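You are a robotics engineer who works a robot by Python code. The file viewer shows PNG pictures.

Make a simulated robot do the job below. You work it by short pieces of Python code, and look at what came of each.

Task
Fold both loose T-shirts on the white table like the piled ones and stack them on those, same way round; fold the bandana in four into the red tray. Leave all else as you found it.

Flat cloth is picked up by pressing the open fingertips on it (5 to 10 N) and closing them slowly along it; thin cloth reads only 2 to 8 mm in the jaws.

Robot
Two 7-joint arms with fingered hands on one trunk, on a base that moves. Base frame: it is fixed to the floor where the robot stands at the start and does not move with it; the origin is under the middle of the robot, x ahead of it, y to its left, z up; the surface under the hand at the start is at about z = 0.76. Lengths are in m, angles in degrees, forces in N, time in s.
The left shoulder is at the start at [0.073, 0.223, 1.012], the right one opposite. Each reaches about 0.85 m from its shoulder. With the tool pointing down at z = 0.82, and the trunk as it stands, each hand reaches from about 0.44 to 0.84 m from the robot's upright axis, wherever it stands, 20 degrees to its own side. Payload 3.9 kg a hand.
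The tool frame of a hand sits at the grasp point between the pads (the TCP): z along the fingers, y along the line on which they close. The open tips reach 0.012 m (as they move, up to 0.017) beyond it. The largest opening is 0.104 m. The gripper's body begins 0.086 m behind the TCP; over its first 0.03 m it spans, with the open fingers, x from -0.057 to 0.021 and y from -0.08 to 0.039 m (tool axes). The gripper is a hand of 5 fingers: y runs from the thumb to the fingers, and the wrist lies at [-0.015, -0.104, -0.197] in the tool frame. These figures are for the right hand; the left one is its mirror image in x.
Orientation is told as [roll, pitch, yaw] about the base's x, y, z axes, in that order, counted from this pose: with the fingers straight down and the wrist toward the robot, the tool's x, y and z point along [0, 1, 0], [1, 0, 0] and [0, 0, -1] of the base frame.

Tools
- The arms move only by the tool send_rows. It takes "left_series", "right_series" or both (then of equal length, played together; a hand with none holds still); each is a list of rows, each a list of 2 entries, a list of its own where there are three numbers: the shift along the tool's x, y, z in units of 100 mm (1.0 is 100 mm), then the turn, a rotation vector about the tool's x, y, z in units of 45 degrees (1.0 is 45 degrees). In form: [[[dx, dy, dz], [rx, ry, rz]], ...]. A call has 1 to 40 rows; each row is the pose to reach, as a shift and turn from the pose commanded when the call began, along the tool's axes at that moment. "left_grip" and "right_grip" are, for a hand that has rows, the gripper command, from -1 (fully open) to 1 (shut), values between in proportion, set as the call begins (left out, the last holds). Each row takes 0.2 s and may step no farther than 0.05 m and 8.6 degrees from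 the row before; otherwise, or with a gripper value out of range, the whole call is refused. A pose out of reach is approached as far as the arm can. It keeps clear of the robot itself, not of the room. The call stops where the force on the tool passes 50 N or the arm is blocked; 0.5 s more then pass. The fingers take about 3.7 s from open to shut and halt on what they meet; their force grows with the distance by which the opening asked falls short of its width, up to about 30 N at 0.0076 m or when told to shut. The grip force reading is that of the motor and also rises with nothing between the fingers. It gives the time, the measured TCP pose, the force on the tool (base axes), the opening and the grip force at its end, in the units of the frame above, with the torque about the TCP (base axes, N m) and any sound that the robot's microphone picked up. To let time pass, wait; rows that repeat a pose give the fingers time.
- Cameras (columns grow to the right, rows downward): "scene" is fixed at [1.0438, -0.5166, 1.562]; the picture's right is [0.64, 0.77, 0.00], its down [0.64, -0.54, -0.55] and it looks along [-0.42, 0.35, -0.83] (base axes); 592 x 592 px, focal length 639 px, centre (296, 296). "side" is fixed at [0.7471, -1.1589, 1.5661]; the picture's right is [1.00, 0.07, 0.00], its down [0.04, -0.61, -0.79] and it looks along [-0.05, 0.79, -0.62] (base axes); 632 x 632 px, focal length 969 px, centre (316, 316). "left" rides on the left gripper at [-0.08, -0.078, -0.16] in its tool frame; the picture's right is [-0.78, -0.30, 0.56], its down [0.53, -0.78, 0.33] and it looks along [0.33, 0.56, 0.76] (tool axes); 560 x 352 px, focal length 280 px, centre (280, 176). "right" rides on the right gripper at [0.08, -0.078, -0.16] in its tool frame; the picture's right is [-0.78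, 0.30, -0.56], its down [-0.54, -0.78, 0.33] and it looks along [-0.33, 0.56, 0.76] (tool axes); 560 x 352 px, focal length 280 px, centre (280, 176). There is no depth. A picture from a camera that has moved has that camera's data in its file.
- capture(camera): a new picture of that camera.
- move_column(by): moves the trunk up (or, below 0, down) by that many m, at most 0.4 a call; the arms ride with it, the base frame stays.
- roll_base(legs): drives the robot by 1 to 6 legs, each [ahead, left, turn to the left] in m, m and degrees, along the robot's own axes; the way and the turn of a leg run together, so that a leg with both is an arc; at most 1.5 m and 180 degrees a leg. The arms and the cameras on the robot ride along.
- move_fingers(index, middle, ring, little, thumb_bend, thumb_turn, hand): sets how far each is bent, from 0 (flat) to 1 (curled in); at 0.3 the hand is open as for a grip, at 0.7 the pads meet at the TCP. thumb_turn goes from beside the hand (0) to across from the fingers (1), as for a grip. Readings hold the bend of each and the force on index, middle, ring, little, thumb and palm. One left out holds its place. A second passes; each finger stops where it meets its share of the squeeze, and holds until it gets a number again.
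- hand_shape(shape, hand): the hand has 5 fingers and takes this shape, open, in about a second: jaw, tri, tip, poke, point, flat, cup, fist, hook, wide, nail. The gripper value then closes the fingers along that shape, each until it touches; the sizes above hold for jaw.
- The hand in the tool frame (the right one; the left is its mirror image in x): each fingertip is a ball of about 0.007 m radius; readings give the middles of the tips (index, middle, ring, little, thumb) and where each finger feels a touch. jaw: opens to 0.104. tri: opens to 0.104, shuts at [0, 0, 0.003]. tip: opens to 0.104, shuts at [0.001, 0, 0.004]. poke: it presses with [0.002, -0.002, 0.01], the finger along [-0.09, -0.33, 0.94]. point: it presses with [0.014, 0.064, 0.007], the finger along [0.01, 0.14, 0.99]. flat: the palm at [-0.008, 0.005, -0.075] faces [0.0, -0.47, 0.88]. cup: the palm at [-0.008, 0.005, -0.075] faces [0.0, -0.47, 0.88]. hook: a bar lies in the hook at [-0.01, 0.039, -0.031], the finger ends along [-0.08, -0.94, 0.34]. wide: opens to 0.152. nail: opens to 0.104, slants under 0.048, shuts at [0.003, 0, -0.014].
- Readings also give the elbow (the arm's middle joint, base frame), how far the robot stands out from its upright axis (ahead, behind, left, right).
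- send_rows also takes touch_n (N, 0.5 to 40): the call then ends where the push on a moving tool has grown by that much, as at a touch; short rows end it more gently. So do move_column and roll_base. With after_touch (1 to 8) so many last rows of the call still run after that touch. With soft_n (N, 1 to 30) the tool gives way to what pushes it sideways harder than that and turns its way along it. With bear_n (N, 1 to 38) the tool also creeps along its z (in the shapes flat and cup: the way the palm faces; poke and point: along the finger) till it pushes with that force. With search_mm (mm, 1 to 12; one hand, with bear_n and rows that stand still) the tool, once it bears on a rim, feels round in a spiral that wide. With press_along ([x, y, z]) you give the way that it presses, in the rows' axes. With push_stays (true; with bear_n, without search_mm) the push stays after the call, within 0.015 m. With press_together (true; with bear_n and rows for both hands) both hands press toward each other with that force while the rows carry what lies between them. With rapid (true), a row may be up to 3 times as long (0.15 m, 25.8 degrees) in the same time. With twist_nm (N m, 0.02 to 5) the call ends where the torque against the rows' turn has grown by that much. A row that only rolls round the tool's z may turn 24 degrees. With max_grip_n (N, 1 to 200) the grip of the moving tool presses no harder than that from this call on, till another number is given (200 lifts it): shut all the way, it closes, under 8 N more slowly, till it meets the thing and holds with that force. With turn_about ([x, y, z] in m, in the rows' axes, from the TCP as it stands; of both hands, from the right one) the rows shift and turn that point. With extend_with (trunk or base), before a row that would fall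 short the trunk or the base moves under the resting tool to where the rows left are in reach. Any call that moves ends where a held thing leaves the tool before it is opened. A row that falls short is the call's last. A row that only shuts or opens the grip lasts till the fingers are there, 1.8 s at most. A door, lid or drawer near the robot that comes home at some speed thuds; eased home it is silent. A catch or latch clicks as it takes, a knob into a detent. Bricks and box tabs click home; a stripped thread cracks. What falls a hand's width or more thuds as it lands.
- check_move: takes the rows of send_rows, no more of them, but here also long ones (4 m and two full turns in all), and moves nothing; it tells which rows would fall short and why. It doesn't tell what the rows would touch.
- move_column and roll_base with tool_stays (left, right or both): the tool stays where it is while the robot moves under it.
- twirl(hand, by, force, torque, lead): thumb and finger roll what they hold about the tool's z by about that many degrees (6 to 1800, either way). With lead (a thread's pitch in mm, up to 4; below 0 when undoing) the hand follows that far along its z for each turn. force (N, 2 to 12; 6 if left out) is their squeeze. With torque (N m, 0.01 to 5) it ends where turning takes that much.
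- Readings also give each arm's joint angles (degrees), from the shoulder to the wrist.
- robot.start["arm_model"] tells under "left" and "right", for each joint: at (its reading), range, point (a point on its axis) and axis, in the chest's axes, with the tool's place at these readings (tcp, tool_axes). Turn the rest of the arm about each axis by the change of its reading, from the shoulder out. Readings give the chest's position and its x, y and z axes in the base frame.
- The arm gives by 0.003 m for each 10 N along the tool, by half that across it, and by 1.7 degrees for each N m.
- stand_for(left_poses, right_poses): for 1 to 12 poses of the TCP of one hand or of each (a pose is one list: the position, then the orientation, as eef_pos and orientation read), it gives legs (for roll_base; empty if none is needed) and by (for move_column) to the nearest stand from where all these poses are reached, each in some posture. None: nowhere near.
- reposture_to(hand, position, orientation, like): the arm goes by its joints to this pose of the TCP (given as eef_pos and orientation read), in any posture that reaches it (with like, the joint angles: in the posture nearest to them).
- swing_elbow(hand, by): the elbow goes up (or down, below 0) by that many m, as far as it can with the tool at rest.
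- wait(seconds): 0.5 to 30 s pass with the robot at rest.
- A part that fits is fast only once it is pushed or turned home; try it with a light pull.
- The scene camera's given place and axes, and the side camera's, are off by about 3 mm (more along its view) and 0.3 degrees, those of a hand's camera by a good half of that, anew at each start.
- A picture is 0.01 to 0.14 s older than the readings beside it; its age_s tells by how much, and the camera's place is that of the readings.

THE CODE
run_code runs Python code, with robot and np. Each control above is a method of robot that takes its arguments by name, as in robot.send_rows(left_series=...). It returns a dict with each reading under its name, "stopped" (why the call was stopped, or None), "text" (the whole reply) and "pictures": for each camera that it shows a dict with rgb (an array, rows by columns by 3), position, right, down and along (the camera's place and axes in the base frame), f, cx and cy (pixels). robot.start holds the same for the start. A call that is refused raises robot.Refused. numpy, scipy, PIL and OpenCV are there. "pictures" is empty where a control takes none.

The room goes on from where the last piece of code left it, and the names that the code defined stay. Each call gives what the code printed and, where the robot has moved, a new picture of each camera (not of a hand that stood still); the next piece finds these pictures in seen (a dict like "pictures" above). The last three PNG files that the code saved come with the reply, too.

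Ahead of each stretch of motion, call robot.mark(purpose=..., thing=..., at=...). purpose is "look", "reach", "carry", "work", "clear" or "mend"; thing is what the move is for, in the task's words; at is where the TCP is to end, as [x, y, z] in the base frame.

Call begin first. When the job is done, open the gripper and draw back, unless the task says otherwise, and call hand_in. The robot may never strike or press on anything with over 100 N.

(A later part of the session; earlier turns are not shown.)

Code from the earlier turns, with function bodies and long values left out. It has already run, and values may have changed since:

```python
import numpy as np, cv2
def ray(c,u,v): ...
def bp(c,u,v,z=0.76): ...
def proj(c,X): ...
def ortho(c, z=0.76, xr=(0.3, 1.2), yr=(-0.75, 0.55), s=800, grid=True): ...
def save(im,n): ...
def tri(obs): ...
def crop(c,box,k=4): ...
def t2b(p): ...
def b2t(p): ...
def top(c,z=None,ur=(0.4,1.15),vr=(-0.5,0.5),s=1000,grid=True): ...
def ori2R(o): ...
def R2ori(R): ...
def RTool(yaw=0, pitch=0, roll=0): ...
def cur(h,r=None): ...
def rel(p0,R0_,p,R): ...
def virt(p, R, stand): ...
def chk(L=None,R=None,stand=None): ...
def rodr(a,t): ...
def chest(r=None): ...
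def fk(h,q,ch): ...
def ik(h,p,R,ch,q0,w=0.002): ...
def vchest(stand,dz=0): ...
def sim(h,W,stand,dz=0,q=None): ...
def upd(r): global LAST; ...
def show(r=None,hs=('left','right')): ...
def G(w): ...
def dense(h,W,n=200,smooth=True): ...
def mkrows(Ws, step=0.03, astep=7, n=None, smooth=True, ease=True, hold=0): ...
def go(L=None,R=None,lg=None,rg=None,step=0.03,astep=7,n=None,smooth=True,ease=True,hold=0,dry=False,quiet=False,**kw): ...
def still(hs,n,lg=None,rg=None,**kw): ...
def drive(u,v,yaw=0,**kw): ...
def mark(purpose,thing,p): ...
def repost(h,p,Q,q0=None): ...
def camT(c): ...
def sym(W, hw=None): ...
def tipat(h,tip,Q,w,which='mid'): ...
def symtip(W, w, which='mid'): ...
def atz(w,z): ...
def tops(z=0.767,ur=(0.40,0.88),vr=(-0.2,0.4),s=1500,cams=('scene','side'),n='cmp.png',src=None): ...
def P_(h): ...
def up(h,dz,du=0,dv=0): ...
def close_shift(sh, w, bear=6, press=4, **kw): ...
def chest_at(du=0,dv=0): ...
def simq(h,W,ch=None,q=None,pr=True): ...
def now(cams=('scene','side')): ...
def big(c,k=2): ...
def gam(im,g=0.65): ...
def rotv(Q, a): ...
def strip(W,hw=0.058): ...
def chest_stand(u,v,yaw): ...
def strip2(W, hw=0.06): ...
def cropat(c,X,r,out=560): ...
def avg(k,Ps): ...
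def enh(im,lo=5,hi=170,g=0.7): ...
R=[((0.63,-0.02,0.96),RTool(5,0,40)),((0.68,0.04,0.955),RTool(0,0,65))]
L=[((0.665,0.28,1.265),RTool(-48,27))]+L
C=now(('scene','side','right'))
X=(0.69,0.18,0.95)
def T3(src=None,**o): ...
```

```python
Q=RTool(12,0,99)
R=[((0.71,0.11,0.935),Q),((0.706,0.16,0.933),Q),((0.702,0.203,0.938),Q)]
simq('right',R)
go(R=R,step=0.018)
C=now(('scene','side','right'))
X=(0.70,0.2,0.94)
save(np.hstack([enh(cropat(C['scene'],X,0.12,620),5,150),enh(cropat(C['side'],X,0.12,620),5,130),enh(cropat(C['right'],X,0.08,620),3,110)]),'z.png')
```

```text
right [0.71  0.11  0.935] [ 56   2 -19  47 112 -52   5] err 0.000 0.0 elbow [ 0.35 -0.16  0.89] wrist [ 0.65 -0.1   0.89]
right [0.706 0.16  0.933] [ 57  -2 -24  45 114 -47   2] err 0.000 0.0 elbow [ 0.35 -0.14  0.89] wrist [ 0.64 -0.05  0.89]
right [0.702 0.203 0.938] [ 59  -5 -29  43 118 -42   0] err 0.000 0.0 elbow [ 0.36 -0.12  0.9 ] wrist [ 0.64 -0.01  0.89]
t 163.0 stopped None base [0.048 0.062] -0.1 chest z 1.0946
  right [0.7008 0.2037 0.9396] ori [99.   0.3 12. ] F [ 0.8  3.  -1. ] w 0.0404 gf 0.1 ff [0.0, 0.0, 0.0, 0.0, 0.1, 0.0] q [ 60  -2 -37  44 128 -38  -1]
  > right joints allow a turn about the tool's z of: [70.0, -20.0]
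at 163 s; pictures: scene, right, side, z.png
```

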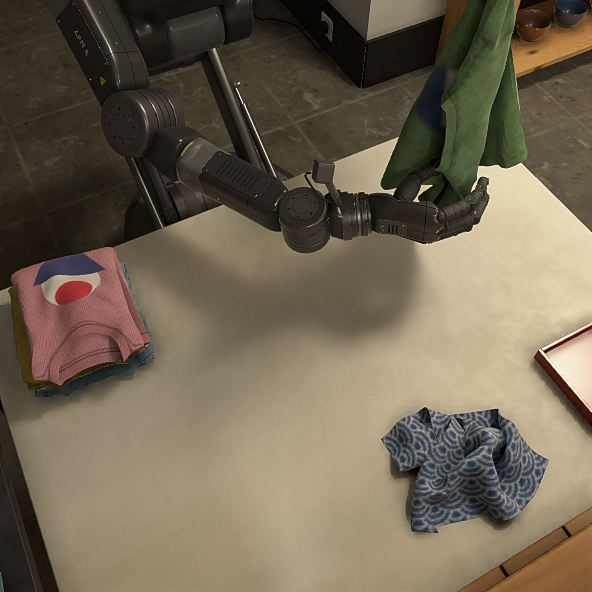

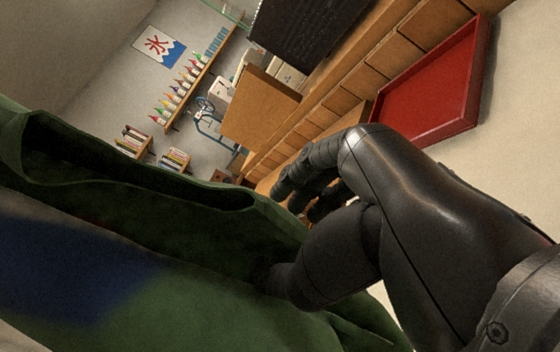

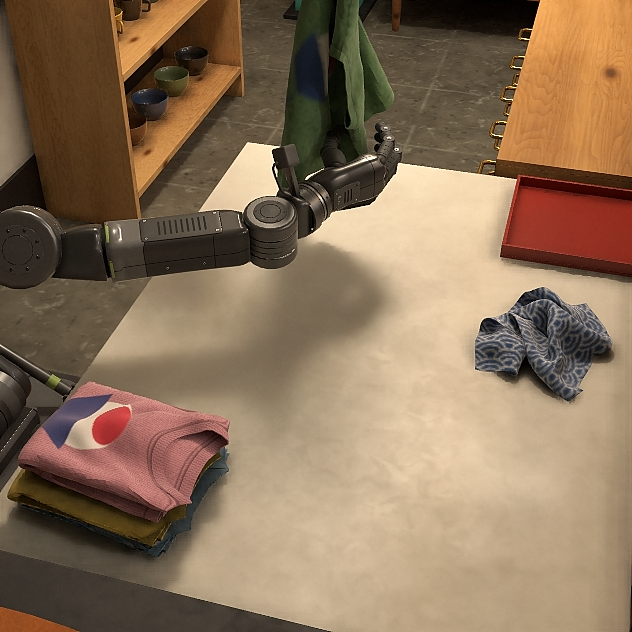

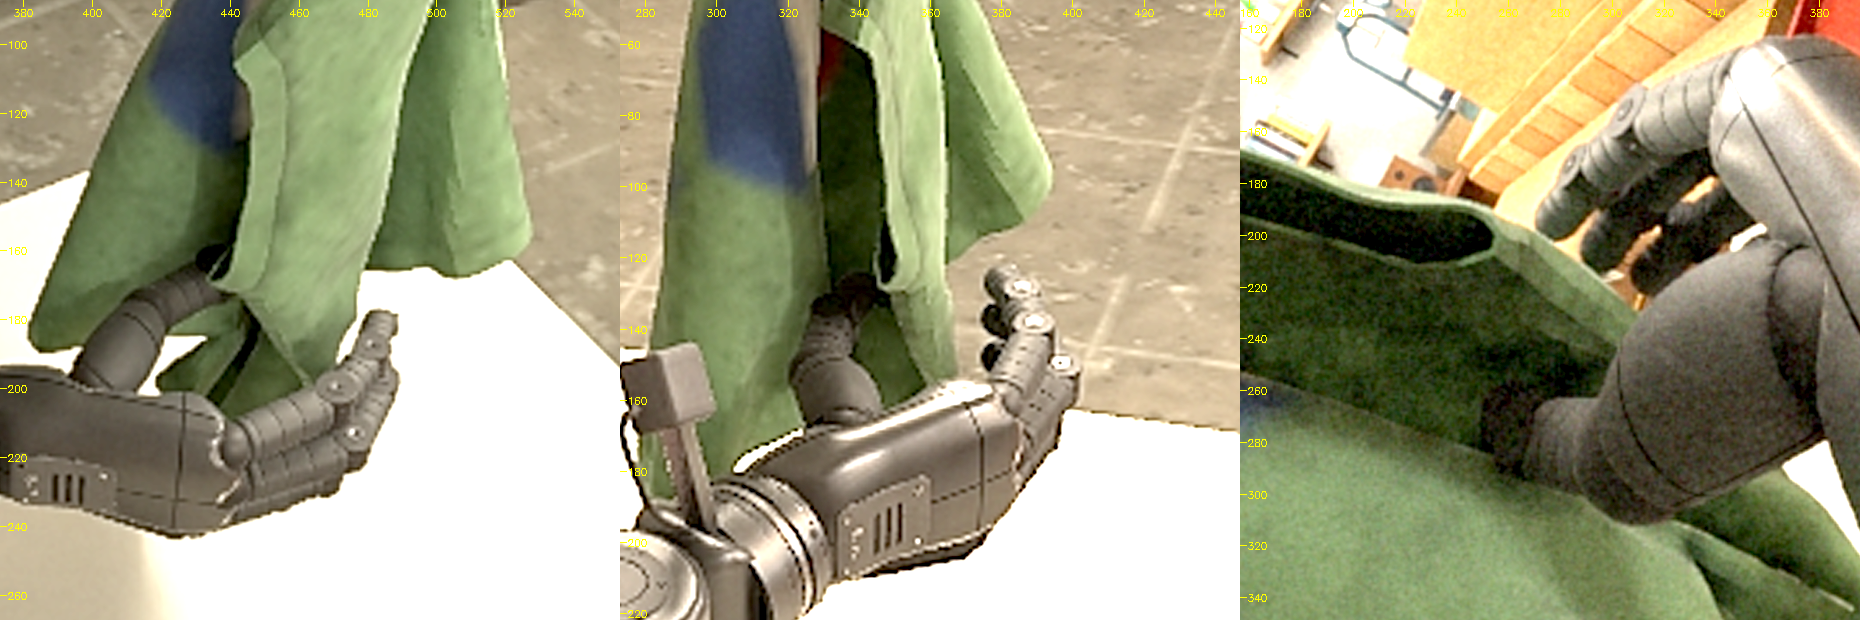

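```python
still(['right'],2,rg=1)
mark('work','spread the green T-shirt',(0.68,0.0,1.17))
L=[];R=[]
for a,c,ro,yw,p,lp in ((22,(0.68,0.20,1.10),78,9,0,28),(50,(0.68,0.18,1.115),52,5,3,34),(78,(0.68,0.16,1.13),28,2,6,40),(100,(0.68,0.15,1.14),12,0,8,45)):
    d=np.array([0,np.sin(np.radians(a)),np.cos(np.radians(a))])*0.152
    L.append((np.array(c)+d-[0.01,0,0],RTool(-72,lp)));R.append((np.array(c)-d,RTool(yw,p,ro)))
simq('left',L);simq('right',R)
go(L=L,R=R,step=0.022,astep=6)
```

```text
t 165.7 stopped None base [0.048 0.062] -0.1 chest z 1.0946
  right [0.7008 0.2039 0.9393] ori [99.   0.3 12. ] F [ 0.9  3.1 -0.9] w 0.0 gf 30.2 ff [0.1, 0.0, 0.0, 0.0, 0.0, 0.0] q [ 60  -2 -37  44 128 -38  -1]
  > right joints allow a turn about the tool's z of: [70.0, -20.0]
left [0.67  0.257 1.241] [115  25 -51  29 115 -92 -51] err 0.000 0.0 elbow [0.38 0.41 1.2 ] wrist [0.63 0.44 1.37]
left [0.67  0.296 1.213] [107  32 -46  36 118 -90 -53] err 0.000 0.0 elbow [0.37 0.45 1.16] wrist [0.62 0.49 1.32]
left [0.67  0.309 1.162] [ 94  37 -36  47 119 -86 -54] err 0.000 0.0 elbow [0.36 0.48 1.09] wrist [0.62 0.51 1.25]
left [0.67  0.3   1.114] [ 81  37 -26  55 117 -82 -56] err 0.000 0.0 elbow [0.35 0.48 1.03] wrist [0.62 0.51 1.18]
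right [0.68  0.143 0.959] [ 65  18 -52  72  98 -31  37] err 0.000 0.0 elbow [ 0.37 -0.24  0.93] wrist [ 0.61 -0.07  0.99]
right [0.68  0.064 1.017] [ 80  29 -57  84  76 -49  58] err 0.000 0.0 elbow [ 0.38 -0.3   1.02] wrist [ 0.58 -0.11  1.12]
right [0.68  0.011 1.098] [101  30 -66  82  72 -69  58] err 0.000 0.0 elbow [ 0.38 -0.3   1.12] wrist [ 0.56 -0.1   1.25]
right [0.68  0.    1.166] [118  23 -77  73  74 -79  54] err 0.000 0.0 elbow [ 0.38 -0.27  1.21] wrist [ 0.55 -0.06  1.34]
t 170.2 stopped None base [0.048 0.062] -0.1 chest z 1.0935
  left [0.67   0.2995 1.1137] ori [ -0.1 -45.3 -72. ] F [-0.2 -0.2 -0.2] w 0.0 gf 29.7 ff [0.0, 0.1, 0.0, 0.0, 0.0, 0.0] q [ 84  41 -38  56 128 -78 -59]
  right [6.7920e-01 1.0000e-04 1.1654e+00] ori [12.2 -8.2 -0.1] F [ 1.   1.1 -0.5] w 0.0 gf 30.0 ff [0.0, 0.0, 0.0, 0.0, 0.0, 0.0] q [123  24 -86  74  80 -74  56]
  > left joints allow a turn about the tool's z of: [30.0, -190.0]
  > right joints allow a turn about the tool's z of: [70.0, -90.0]
at 170 s; pictures: scene, right, left, side
```

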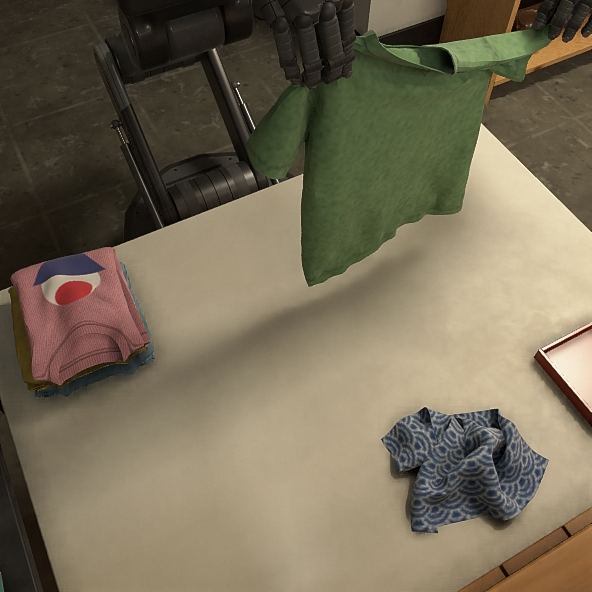

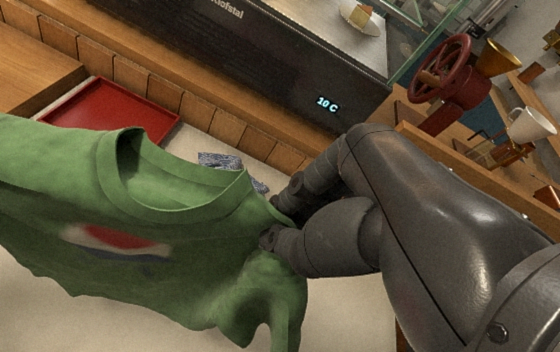

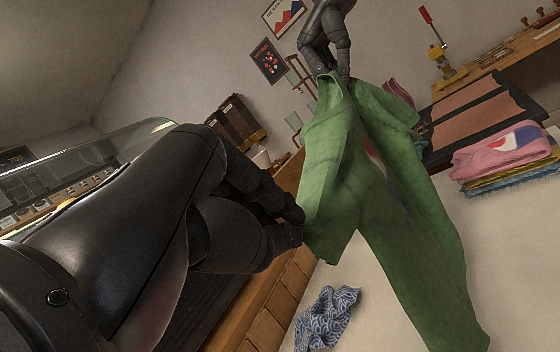

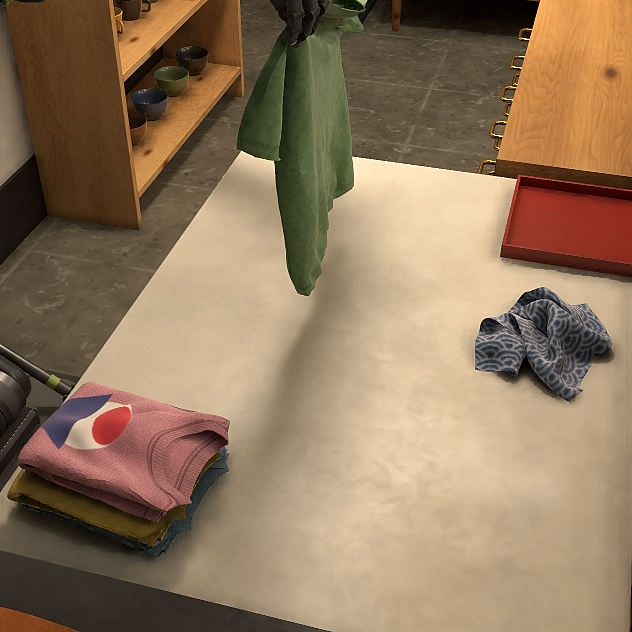

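```python
C=now(('scene','side','right','left'))
save(np.hstack([enh(cropat(C['scene'],(0.69,0.1,1.0),0.24,800),5,170),enh(cropat(C['side'],(0.69,0.1,1.0),0.24,800),5,150)]),'z.png')
T3(scene=(310,286),side=(305,295));T3(scene=(462,210),side=(353,187));T3(scene=(247,147),side=(238,150));T3(scene=(280,181),side=(278,160))
```

```text
[ 0.687 -0.023  0.821] [[-0.2, -0.7], [0.6, 0.6]]
[0.682 0.24  0.832] [[0.2, 0.8], [-0.6, -0.6]]
[ 0.624 -0.074  1.049] [[0.3, 1.7], [-1.1, -1.5]]
[ 0.667 -0.055  1.029] [[-0.3, -1.6], [1.1, 1.2]]
at 171 s; pictures: z.png
```

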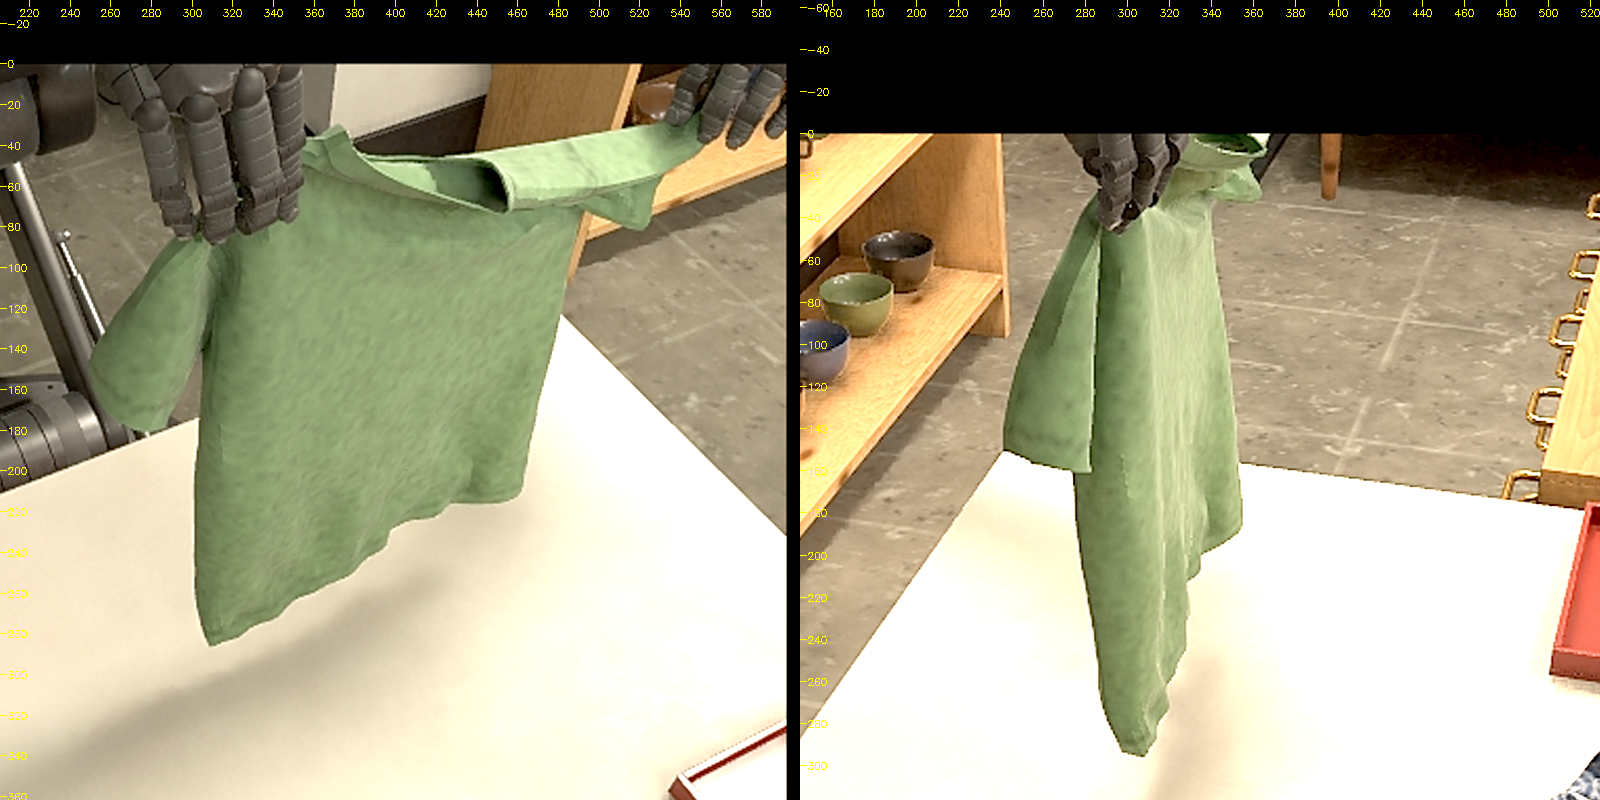

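```python
mark('work','lay the green T-shirt on its front',(0.46,0.01,0.79))
L=[((0.75,0.303,1.10),RTool(-55,45)),((0.822,0.305,1.065),RTool(-42,45))];R=[((0.76,0.0,1.155),RTool(18,14,12)),((0.832,0.0,1.125),RTool(28,22,12))]
simq('left',L);simq('right',R)
go(L=L,R=R,step=0.018,astep=4)
```

```text
left [0.75  0.303 1.1  ] [ 83  34 -32  50 110 -65 -55] err 0.000 0.0 elbow [0.37 0.47 1.04] wrist [0.64 0.49 1.17]
left [0.822 0.305 1.065] [ 84  27 -30  39 100 -53 -57] err 0.000 0.0 elbow [0.39 0.43 1.04] wrist [0.67 0.46 1.13]
right [0.76  0.    1.155] [114  17 -76  48  87 -63  18] err 0.000 0.0 elbow [ 0.4  -0.23  1.19] wrist [ 0.64 -0.1   1.31]
right [0.832 0.    1.125] [110   1 -61   8  96 -55 -25] err 0.005 1.6 elbow [ 0.41 -0.14  1.18] wrist [ 0.7  -0.13  1.26]
rows 11 ['right hand would fall short: row 10, 11 (row 10: the arm is stretched; short by 0.01 m and 2.0 degrees; no clear posture reaches the last pose from here; it does with the base 0.1 m ahead and 0.0 to the left; it does with the tool turned by [10.0, -28.0, -6.0] degrees about the base axes; with extend_with the robot looks for a place from which the rows are in reach)']
Traceback (most recent call last):
  File "code62", line 5, in <module>
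    go(L=L,R=R,step=0.018,astep=4)
    ~~^^^^^^^^^^^^^^^^^^^^^^^^^^^^
  File "code8", line 52, in go
    if not kw.pop('force',False): raise RuntimeError('not sent')
                                  ^^^^^^^^^^^^^^^^^^^^^^^^^^^^^^
RuntimeError: not sent
at 171 s; pictures: scene, side
```

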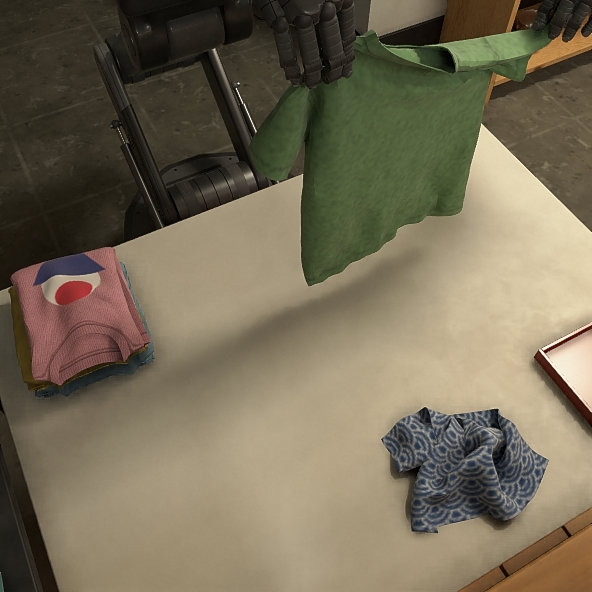

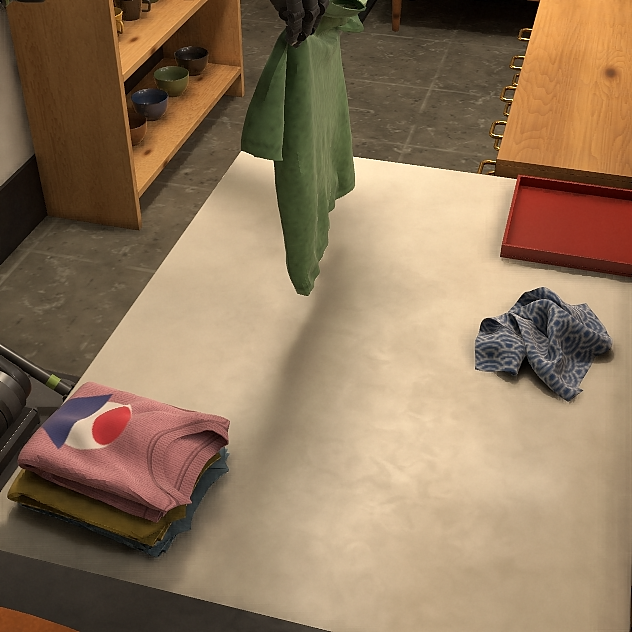

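```python
L=[((0.745,0.303,1.10),RTool(-55,45)),((0.808,0.305,1.068),RTool(-42,45))];R=[((0.755,0.0,1.155),RTool(16,18,12)),((0.818,0.0,1.125),RTool(26,30,10))]
go(L=L,R=R,step=0.018,astep=4)
```

```text
t 174.1 stopped None base [0.048 0.062] -0.1 chest z 1.0939
  left [0.8082 0.3046 1.0677] ori [ -0.2 -44.8 -42.1] F [-0.3 -0.5  0. ] w 0.0 gf 30.5 ff [0.0, 0.0, 0.1, 0.0, 0.0, 0.0] q [ 85  34 -44  47 112 -48 -54]
  right [8.1910e-01 3.0000e-04 1.1248e+00] ori [  9.7 -30.1  26.3] F [ 1.3  1.8 -0.6] w 0.0 gf 30.1 ff [0.1, 0.0, 0.1, 0.0, 0.0, 0.0] q [105  17 -72  44  92 -43  -2]
  > left joints allow a turn about the tool's z of: [20.0, -20.0]
  > right joints allow a turn about the tool's z of: [70.0, -20.0]
at 174 s; pictures: scene, right, left, side
```

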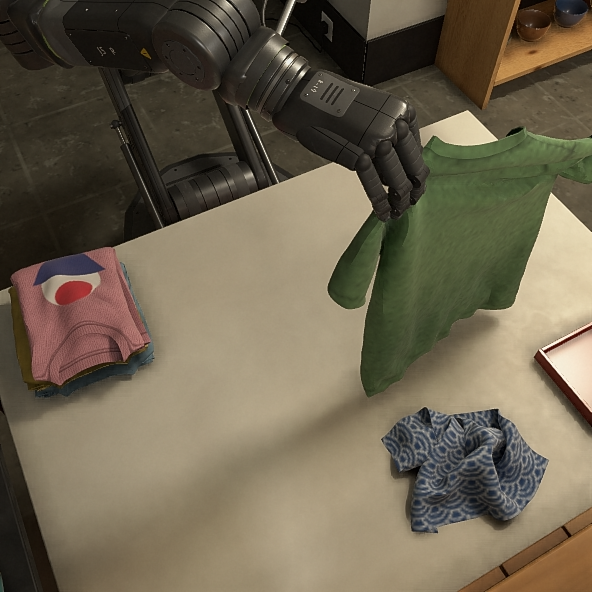

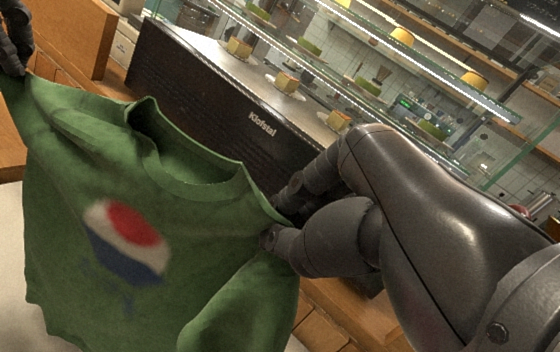

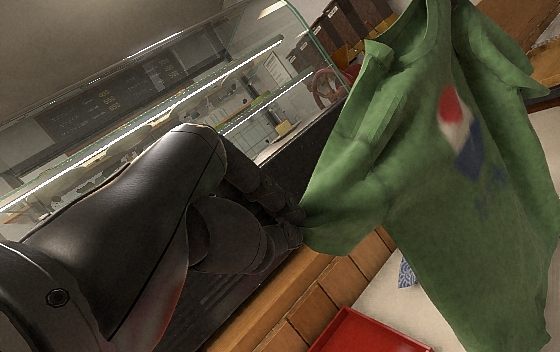

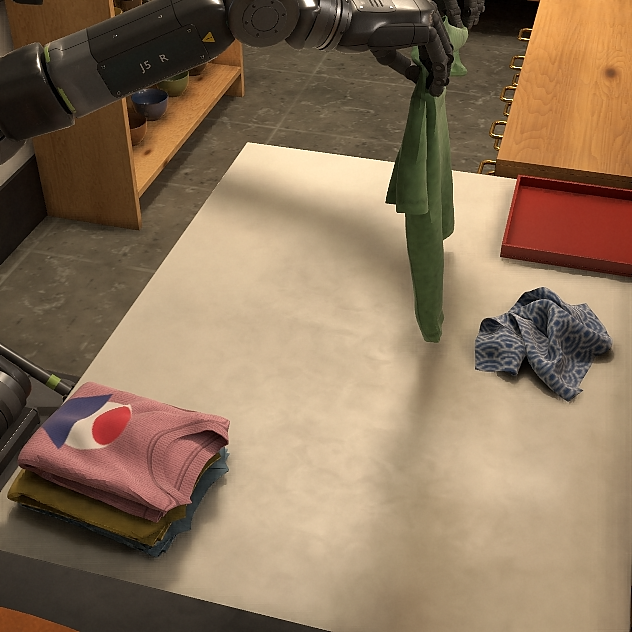

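```python
Rw=[(0.812,0.0,1.10,26,30,10),(0.75,-0.003,1.07,25,28,9),(0.66,-0.015,0.99,22,28,6),(0.57,-0.025,0.90,20,30,0),(0.505,-0.005,0.83,16,36,-6),(0.468,0.018,0.795,13,42,-6)]
Lw=[(0.803,0.305,1.043,-42,45),(0.755,0.302,1.015,-48,43),(0.685,0.291,0.94,-58,38),(0.605,0.281,0.855,-68,30),(0.552,0.30,0.803,-74,24),(0.525,0.323,0.781,-78,20)]
R=[((u,v,z),RTool(y,p,r)) for u,v,z,y,p,r in Rw];L=[((u,v,z),RTool(y,p)) for u,v,z,y,p in Lw]
go(L=L,R=R,step=0.02)
```

```text
t 183.3 stopped None base [0.048 0.062] -0.1 chest z 1.094
  left [0.526  0.3232 0.7798] ori [  0.5 -20.  -78.1] F [ 0.3 -0.9  0.8] w 0.0 gf 29.5 ff [0.1, 0.1, 0.0, 0.0, 0.0, 0.0] q [ 45  59 -44  87 121 -63 -76]
  right [0.4671 0.0186 0.7954] ori [ -5.9 -41.8  12.9] F [1.4 1.9 0.2] w 0.0 gf 30.1 ff [0.0, 0.0, 0.1, 0.0, 0.1, 0.0] q [  55   34 -100  130  -37  -91   88]
  > left joints allow a turn about the tool's z of: [120.0, -40.0]
  > right joints allow a turn about the tool's z of: [90.0, -120.0]
at 183 s; pictures: scene, right, left, side
```

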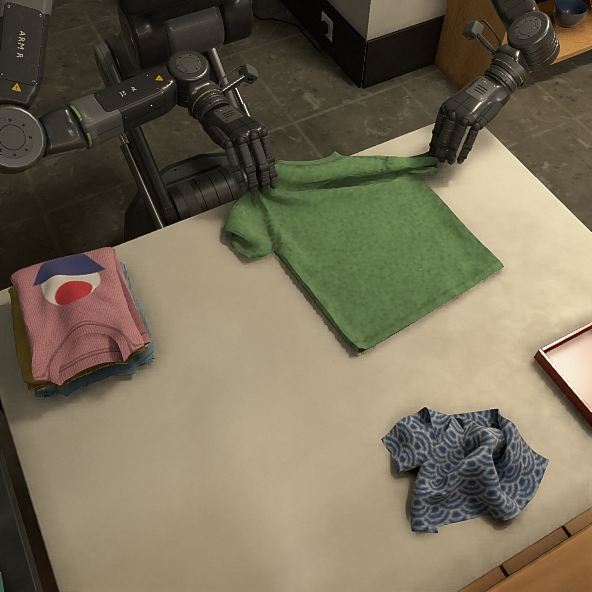

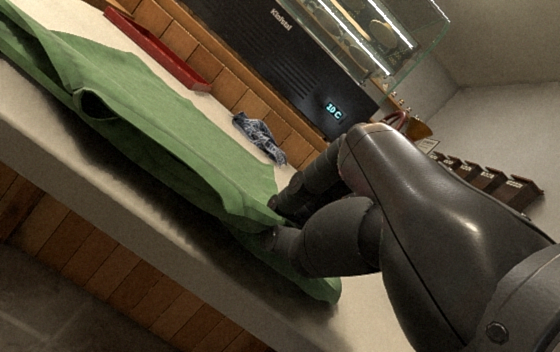

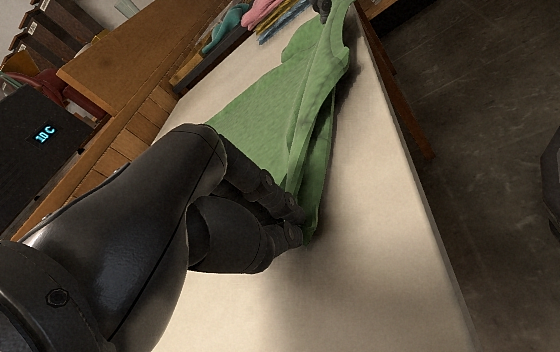

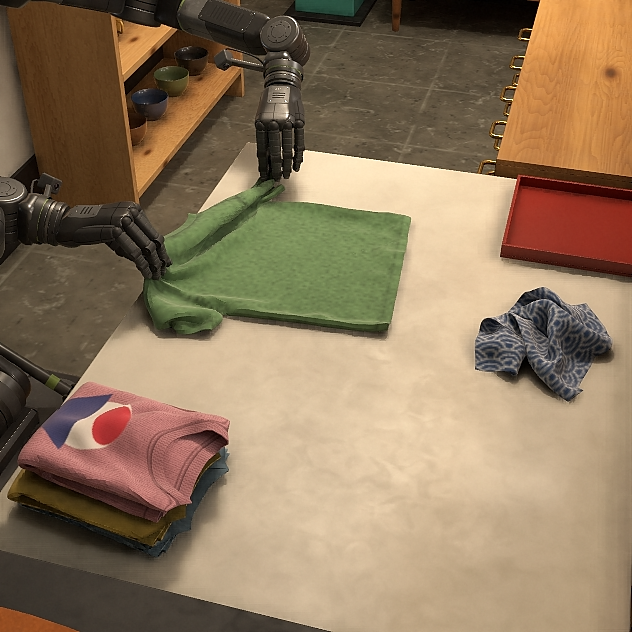

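```python
tops(0.769,(0.38,0.85),(-0.18,0.40),1550)
save(np.vstack([np.hstack([enh(crop(seen['scene'],(210,130,470,280),4),5,190),enh(crop(seen['side'],(130,170,320,320),4),5,190)]),np.hstack([enh(crop(seen['scene'],(210,175,470,365),4),5,190),enh(crop(seen['side'],(130,210,320,400),4),5,190)])]),'z.png')
```

```text
at 183 s; pictures: cmp.png, z.png
```

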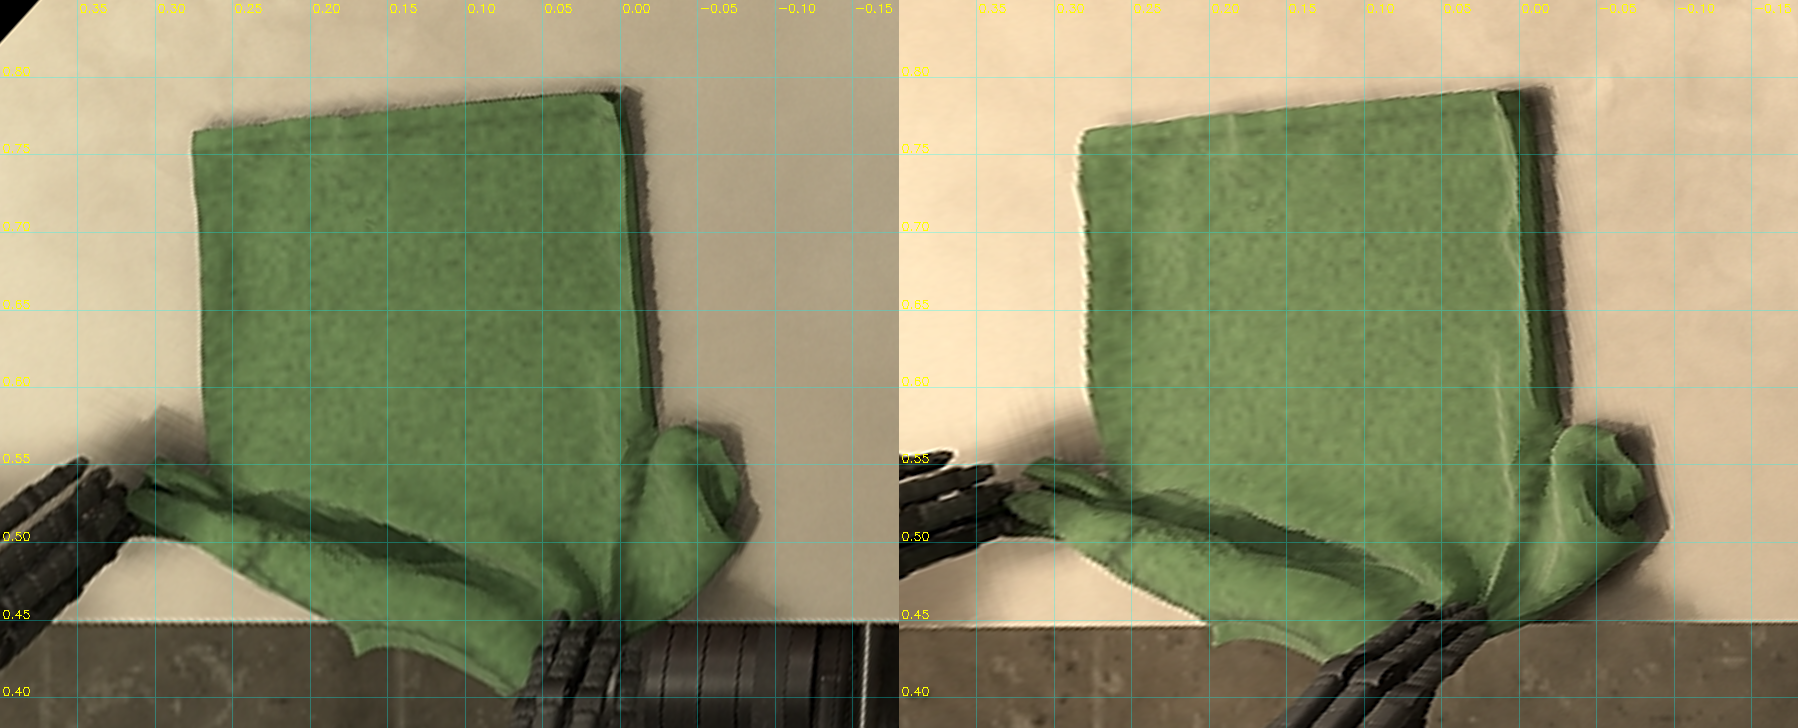

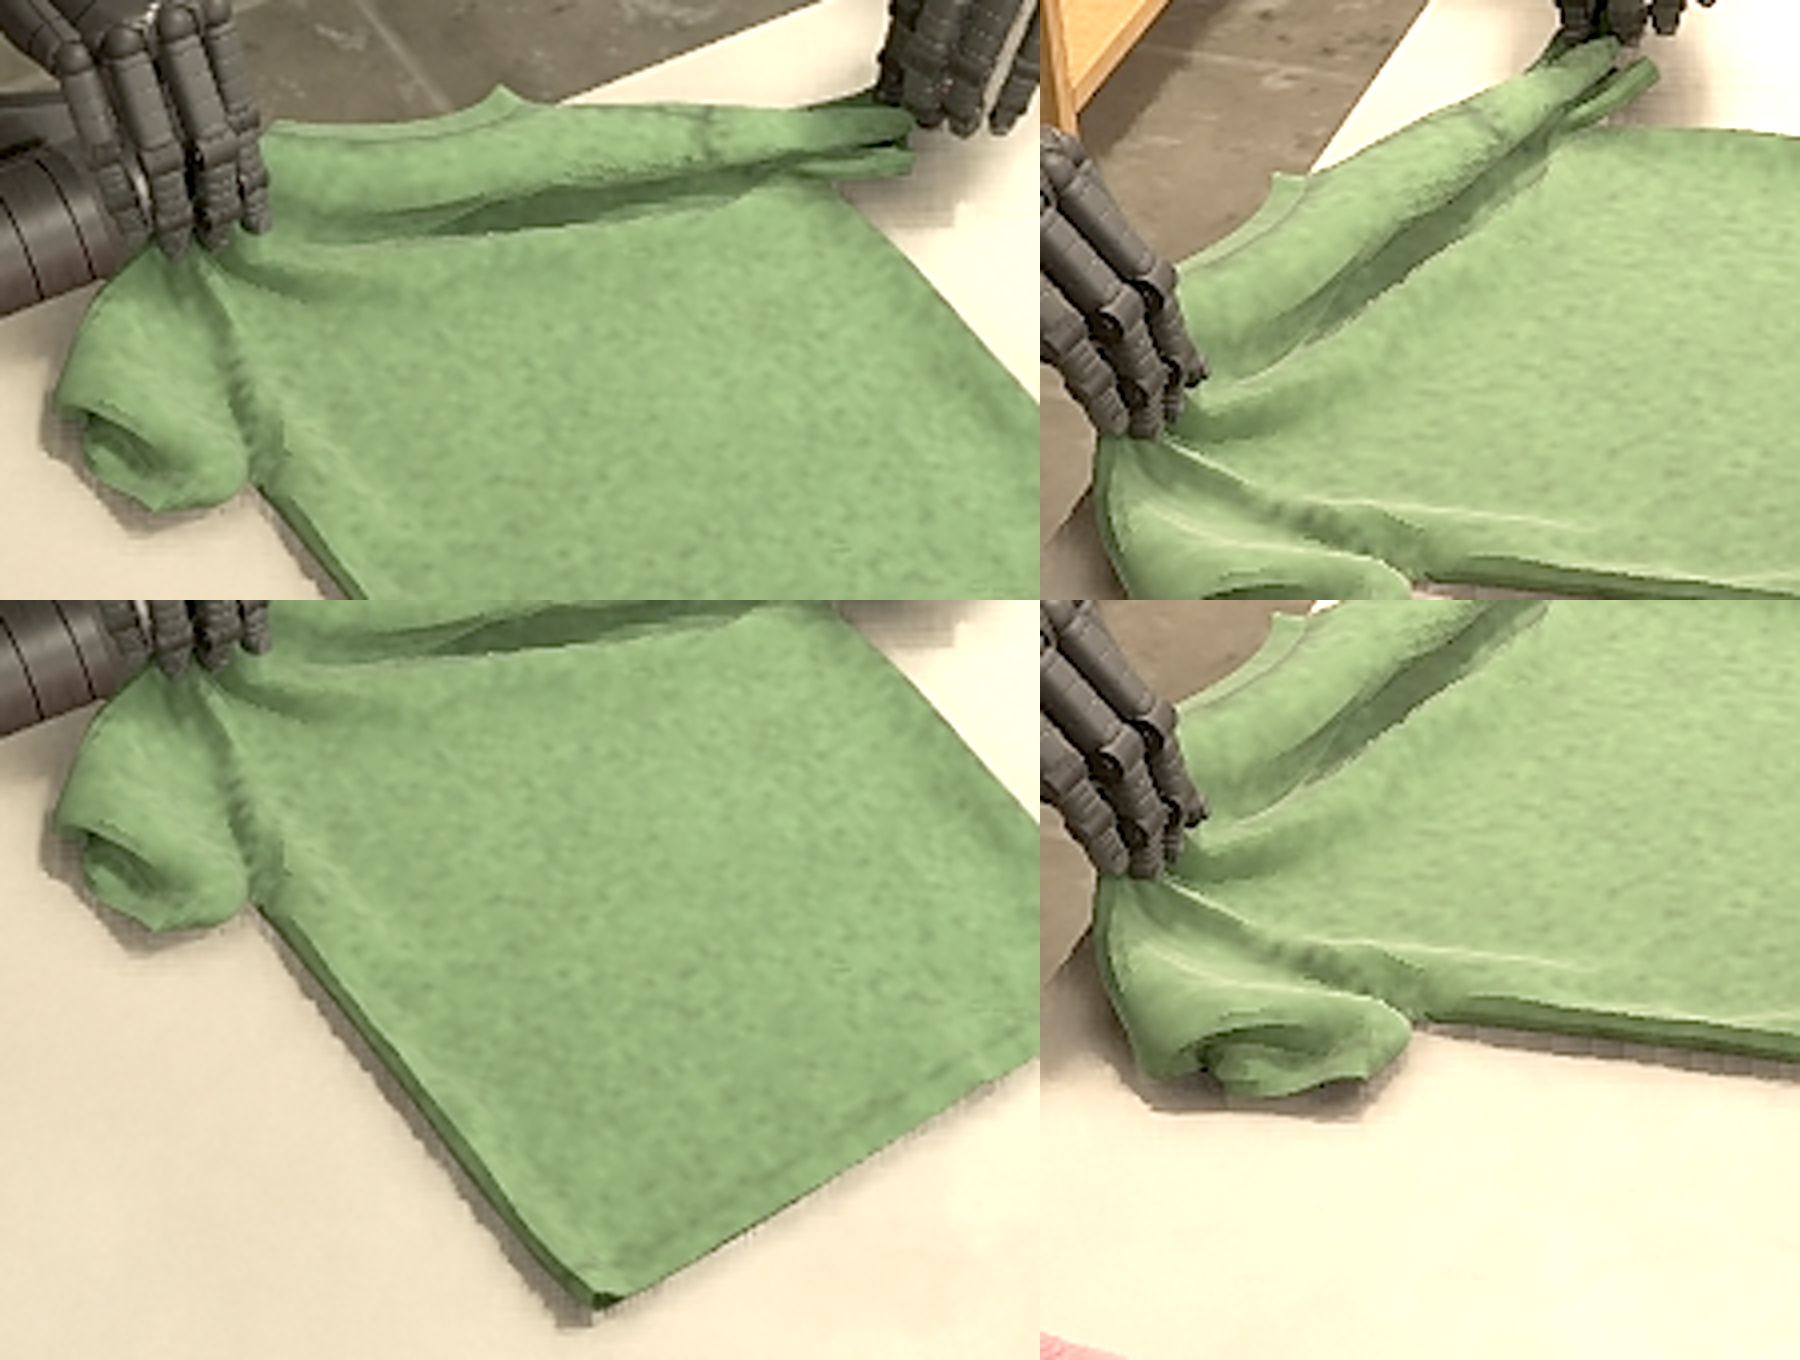

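```python
go(L=[((0.50,0.328,0.780),RTool(-78,20)),((0.478,0.329,0.779),RTool(-78,18))],R=[((0.45,0.017,0.785),RTool(12,44,-3)),((0.434,0.016,0.777),RTool(11,45,0))],step=0.01)
C=now();tops(0.769,(0.36,0.83),(-0.18,0.40),1550,src=C)
```

```text
t 186.4 stopped None base [0.048 0.062] -0.1 chest z 1.0942
  left [0.4773 0.3288 0.7793] ori [ -0.2 -18.3 -77.8] F [ 0.1 -0.9  1.1] w 0.0 gf 30.4 ff [0.0, 0.0, 0.0, 0.0, 0.0, 0.0] q [ 37  67 -43  97 122 -58 -75]
  right [0.4346 0.0166 0.7777] ori [ -0.3 -45.2  11.2] F [1.4 2.2 0.4] w 0.0 gf 29.7 ff [0.1, 0.1, 0.1, 0.0, 0.0, 0.1] q [  50   36 -105  129  -49  -90   95]
  > left joints allow a turn about the tool's z of: [130.0, -40.0]
  > right joints allow a turn about the tool's z of: [110.0, -200.0]
at 186 s; pictures: scene, right, left, side, cmp.png
```

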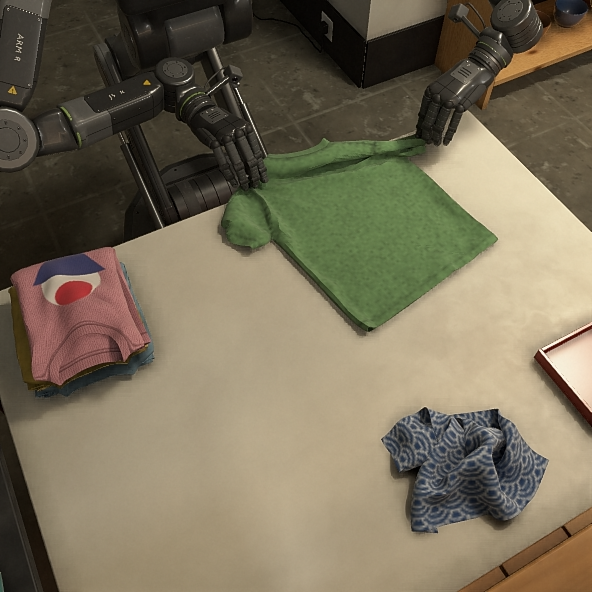

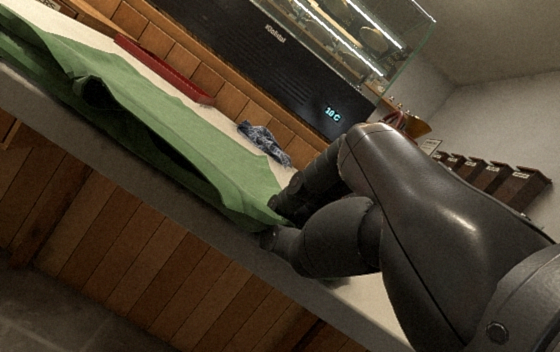

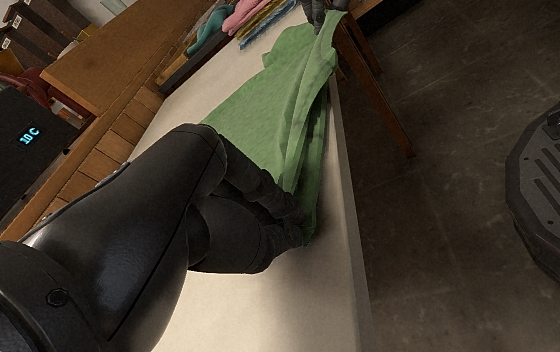

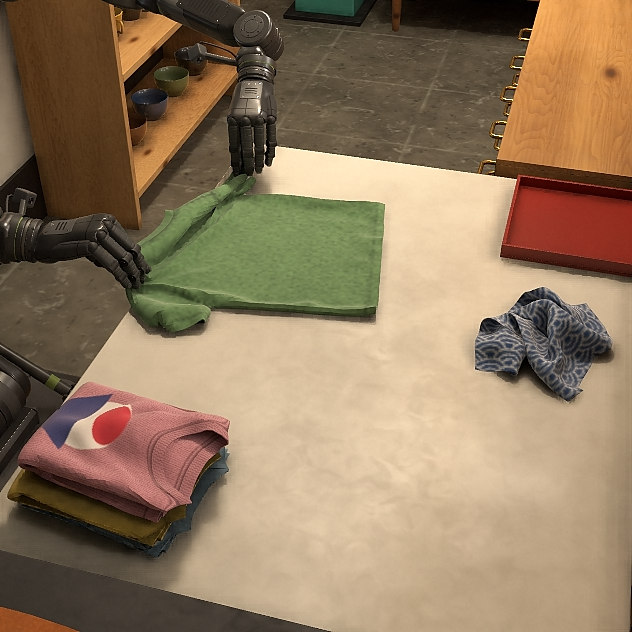

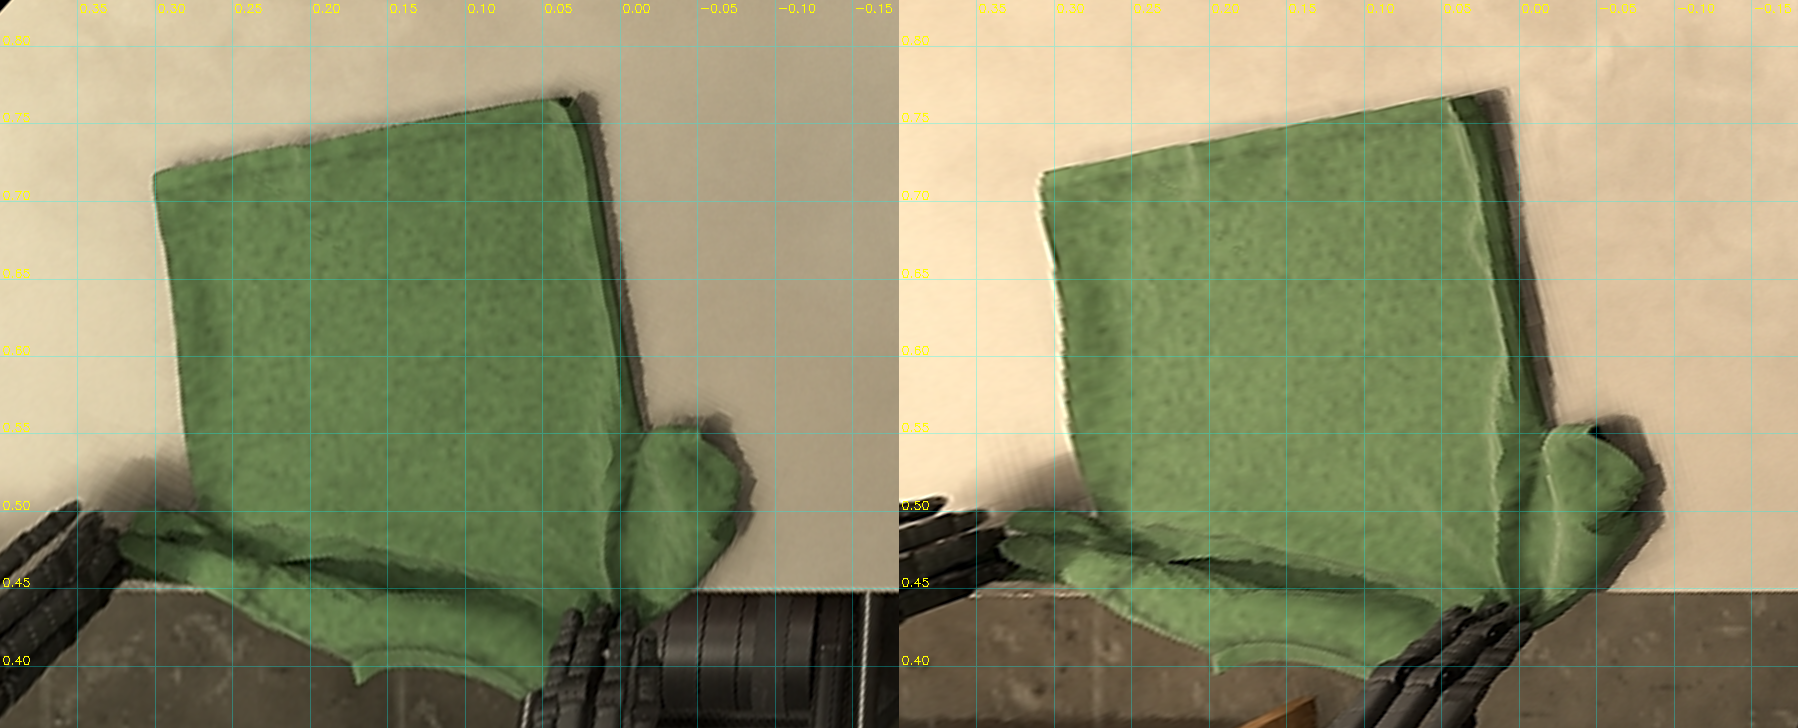

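```python
mark('mend','straighten the green T-shirt',(0.67,0.285,0.785))
go(L=[((0.477,0.342,0.783),RTool(-78,12))],n=5,lg=G(0.03),quiet=True)
QL=RTool(-10,-12,0)
go(L=[((0.485,0.365,0.81),RTool(-72,5)),((0.58,0.33,0.84),RTool(-40,-5)),tipat('left',(0.70,0.285,0.81),QL,0.05,'im')],lg=G(0.05),step=0.025)
C=now();tops(0.769,(0.36,0.83),(-0.18,0.40),1550,src=C)
```

```text
t 190.7 stopped None base [0.048 0.062] -0.1 chest z 1.0945
  left [0.6692 0.2859 0.8198] ori [  0.3  12.5 -10.1] F [-0.2  0.1  0.2] w 0.0492 gf 0.1 ff [0.1, 0.0, 0.0, 0.1, 0.0, 0.0] q [ 74  35 -61  75  58 -77  24]
  > left joints allow a turn about the tool's z of: [70.0, -100.0]
at 191 s; pictures: scene, left, side, cmp.png
```

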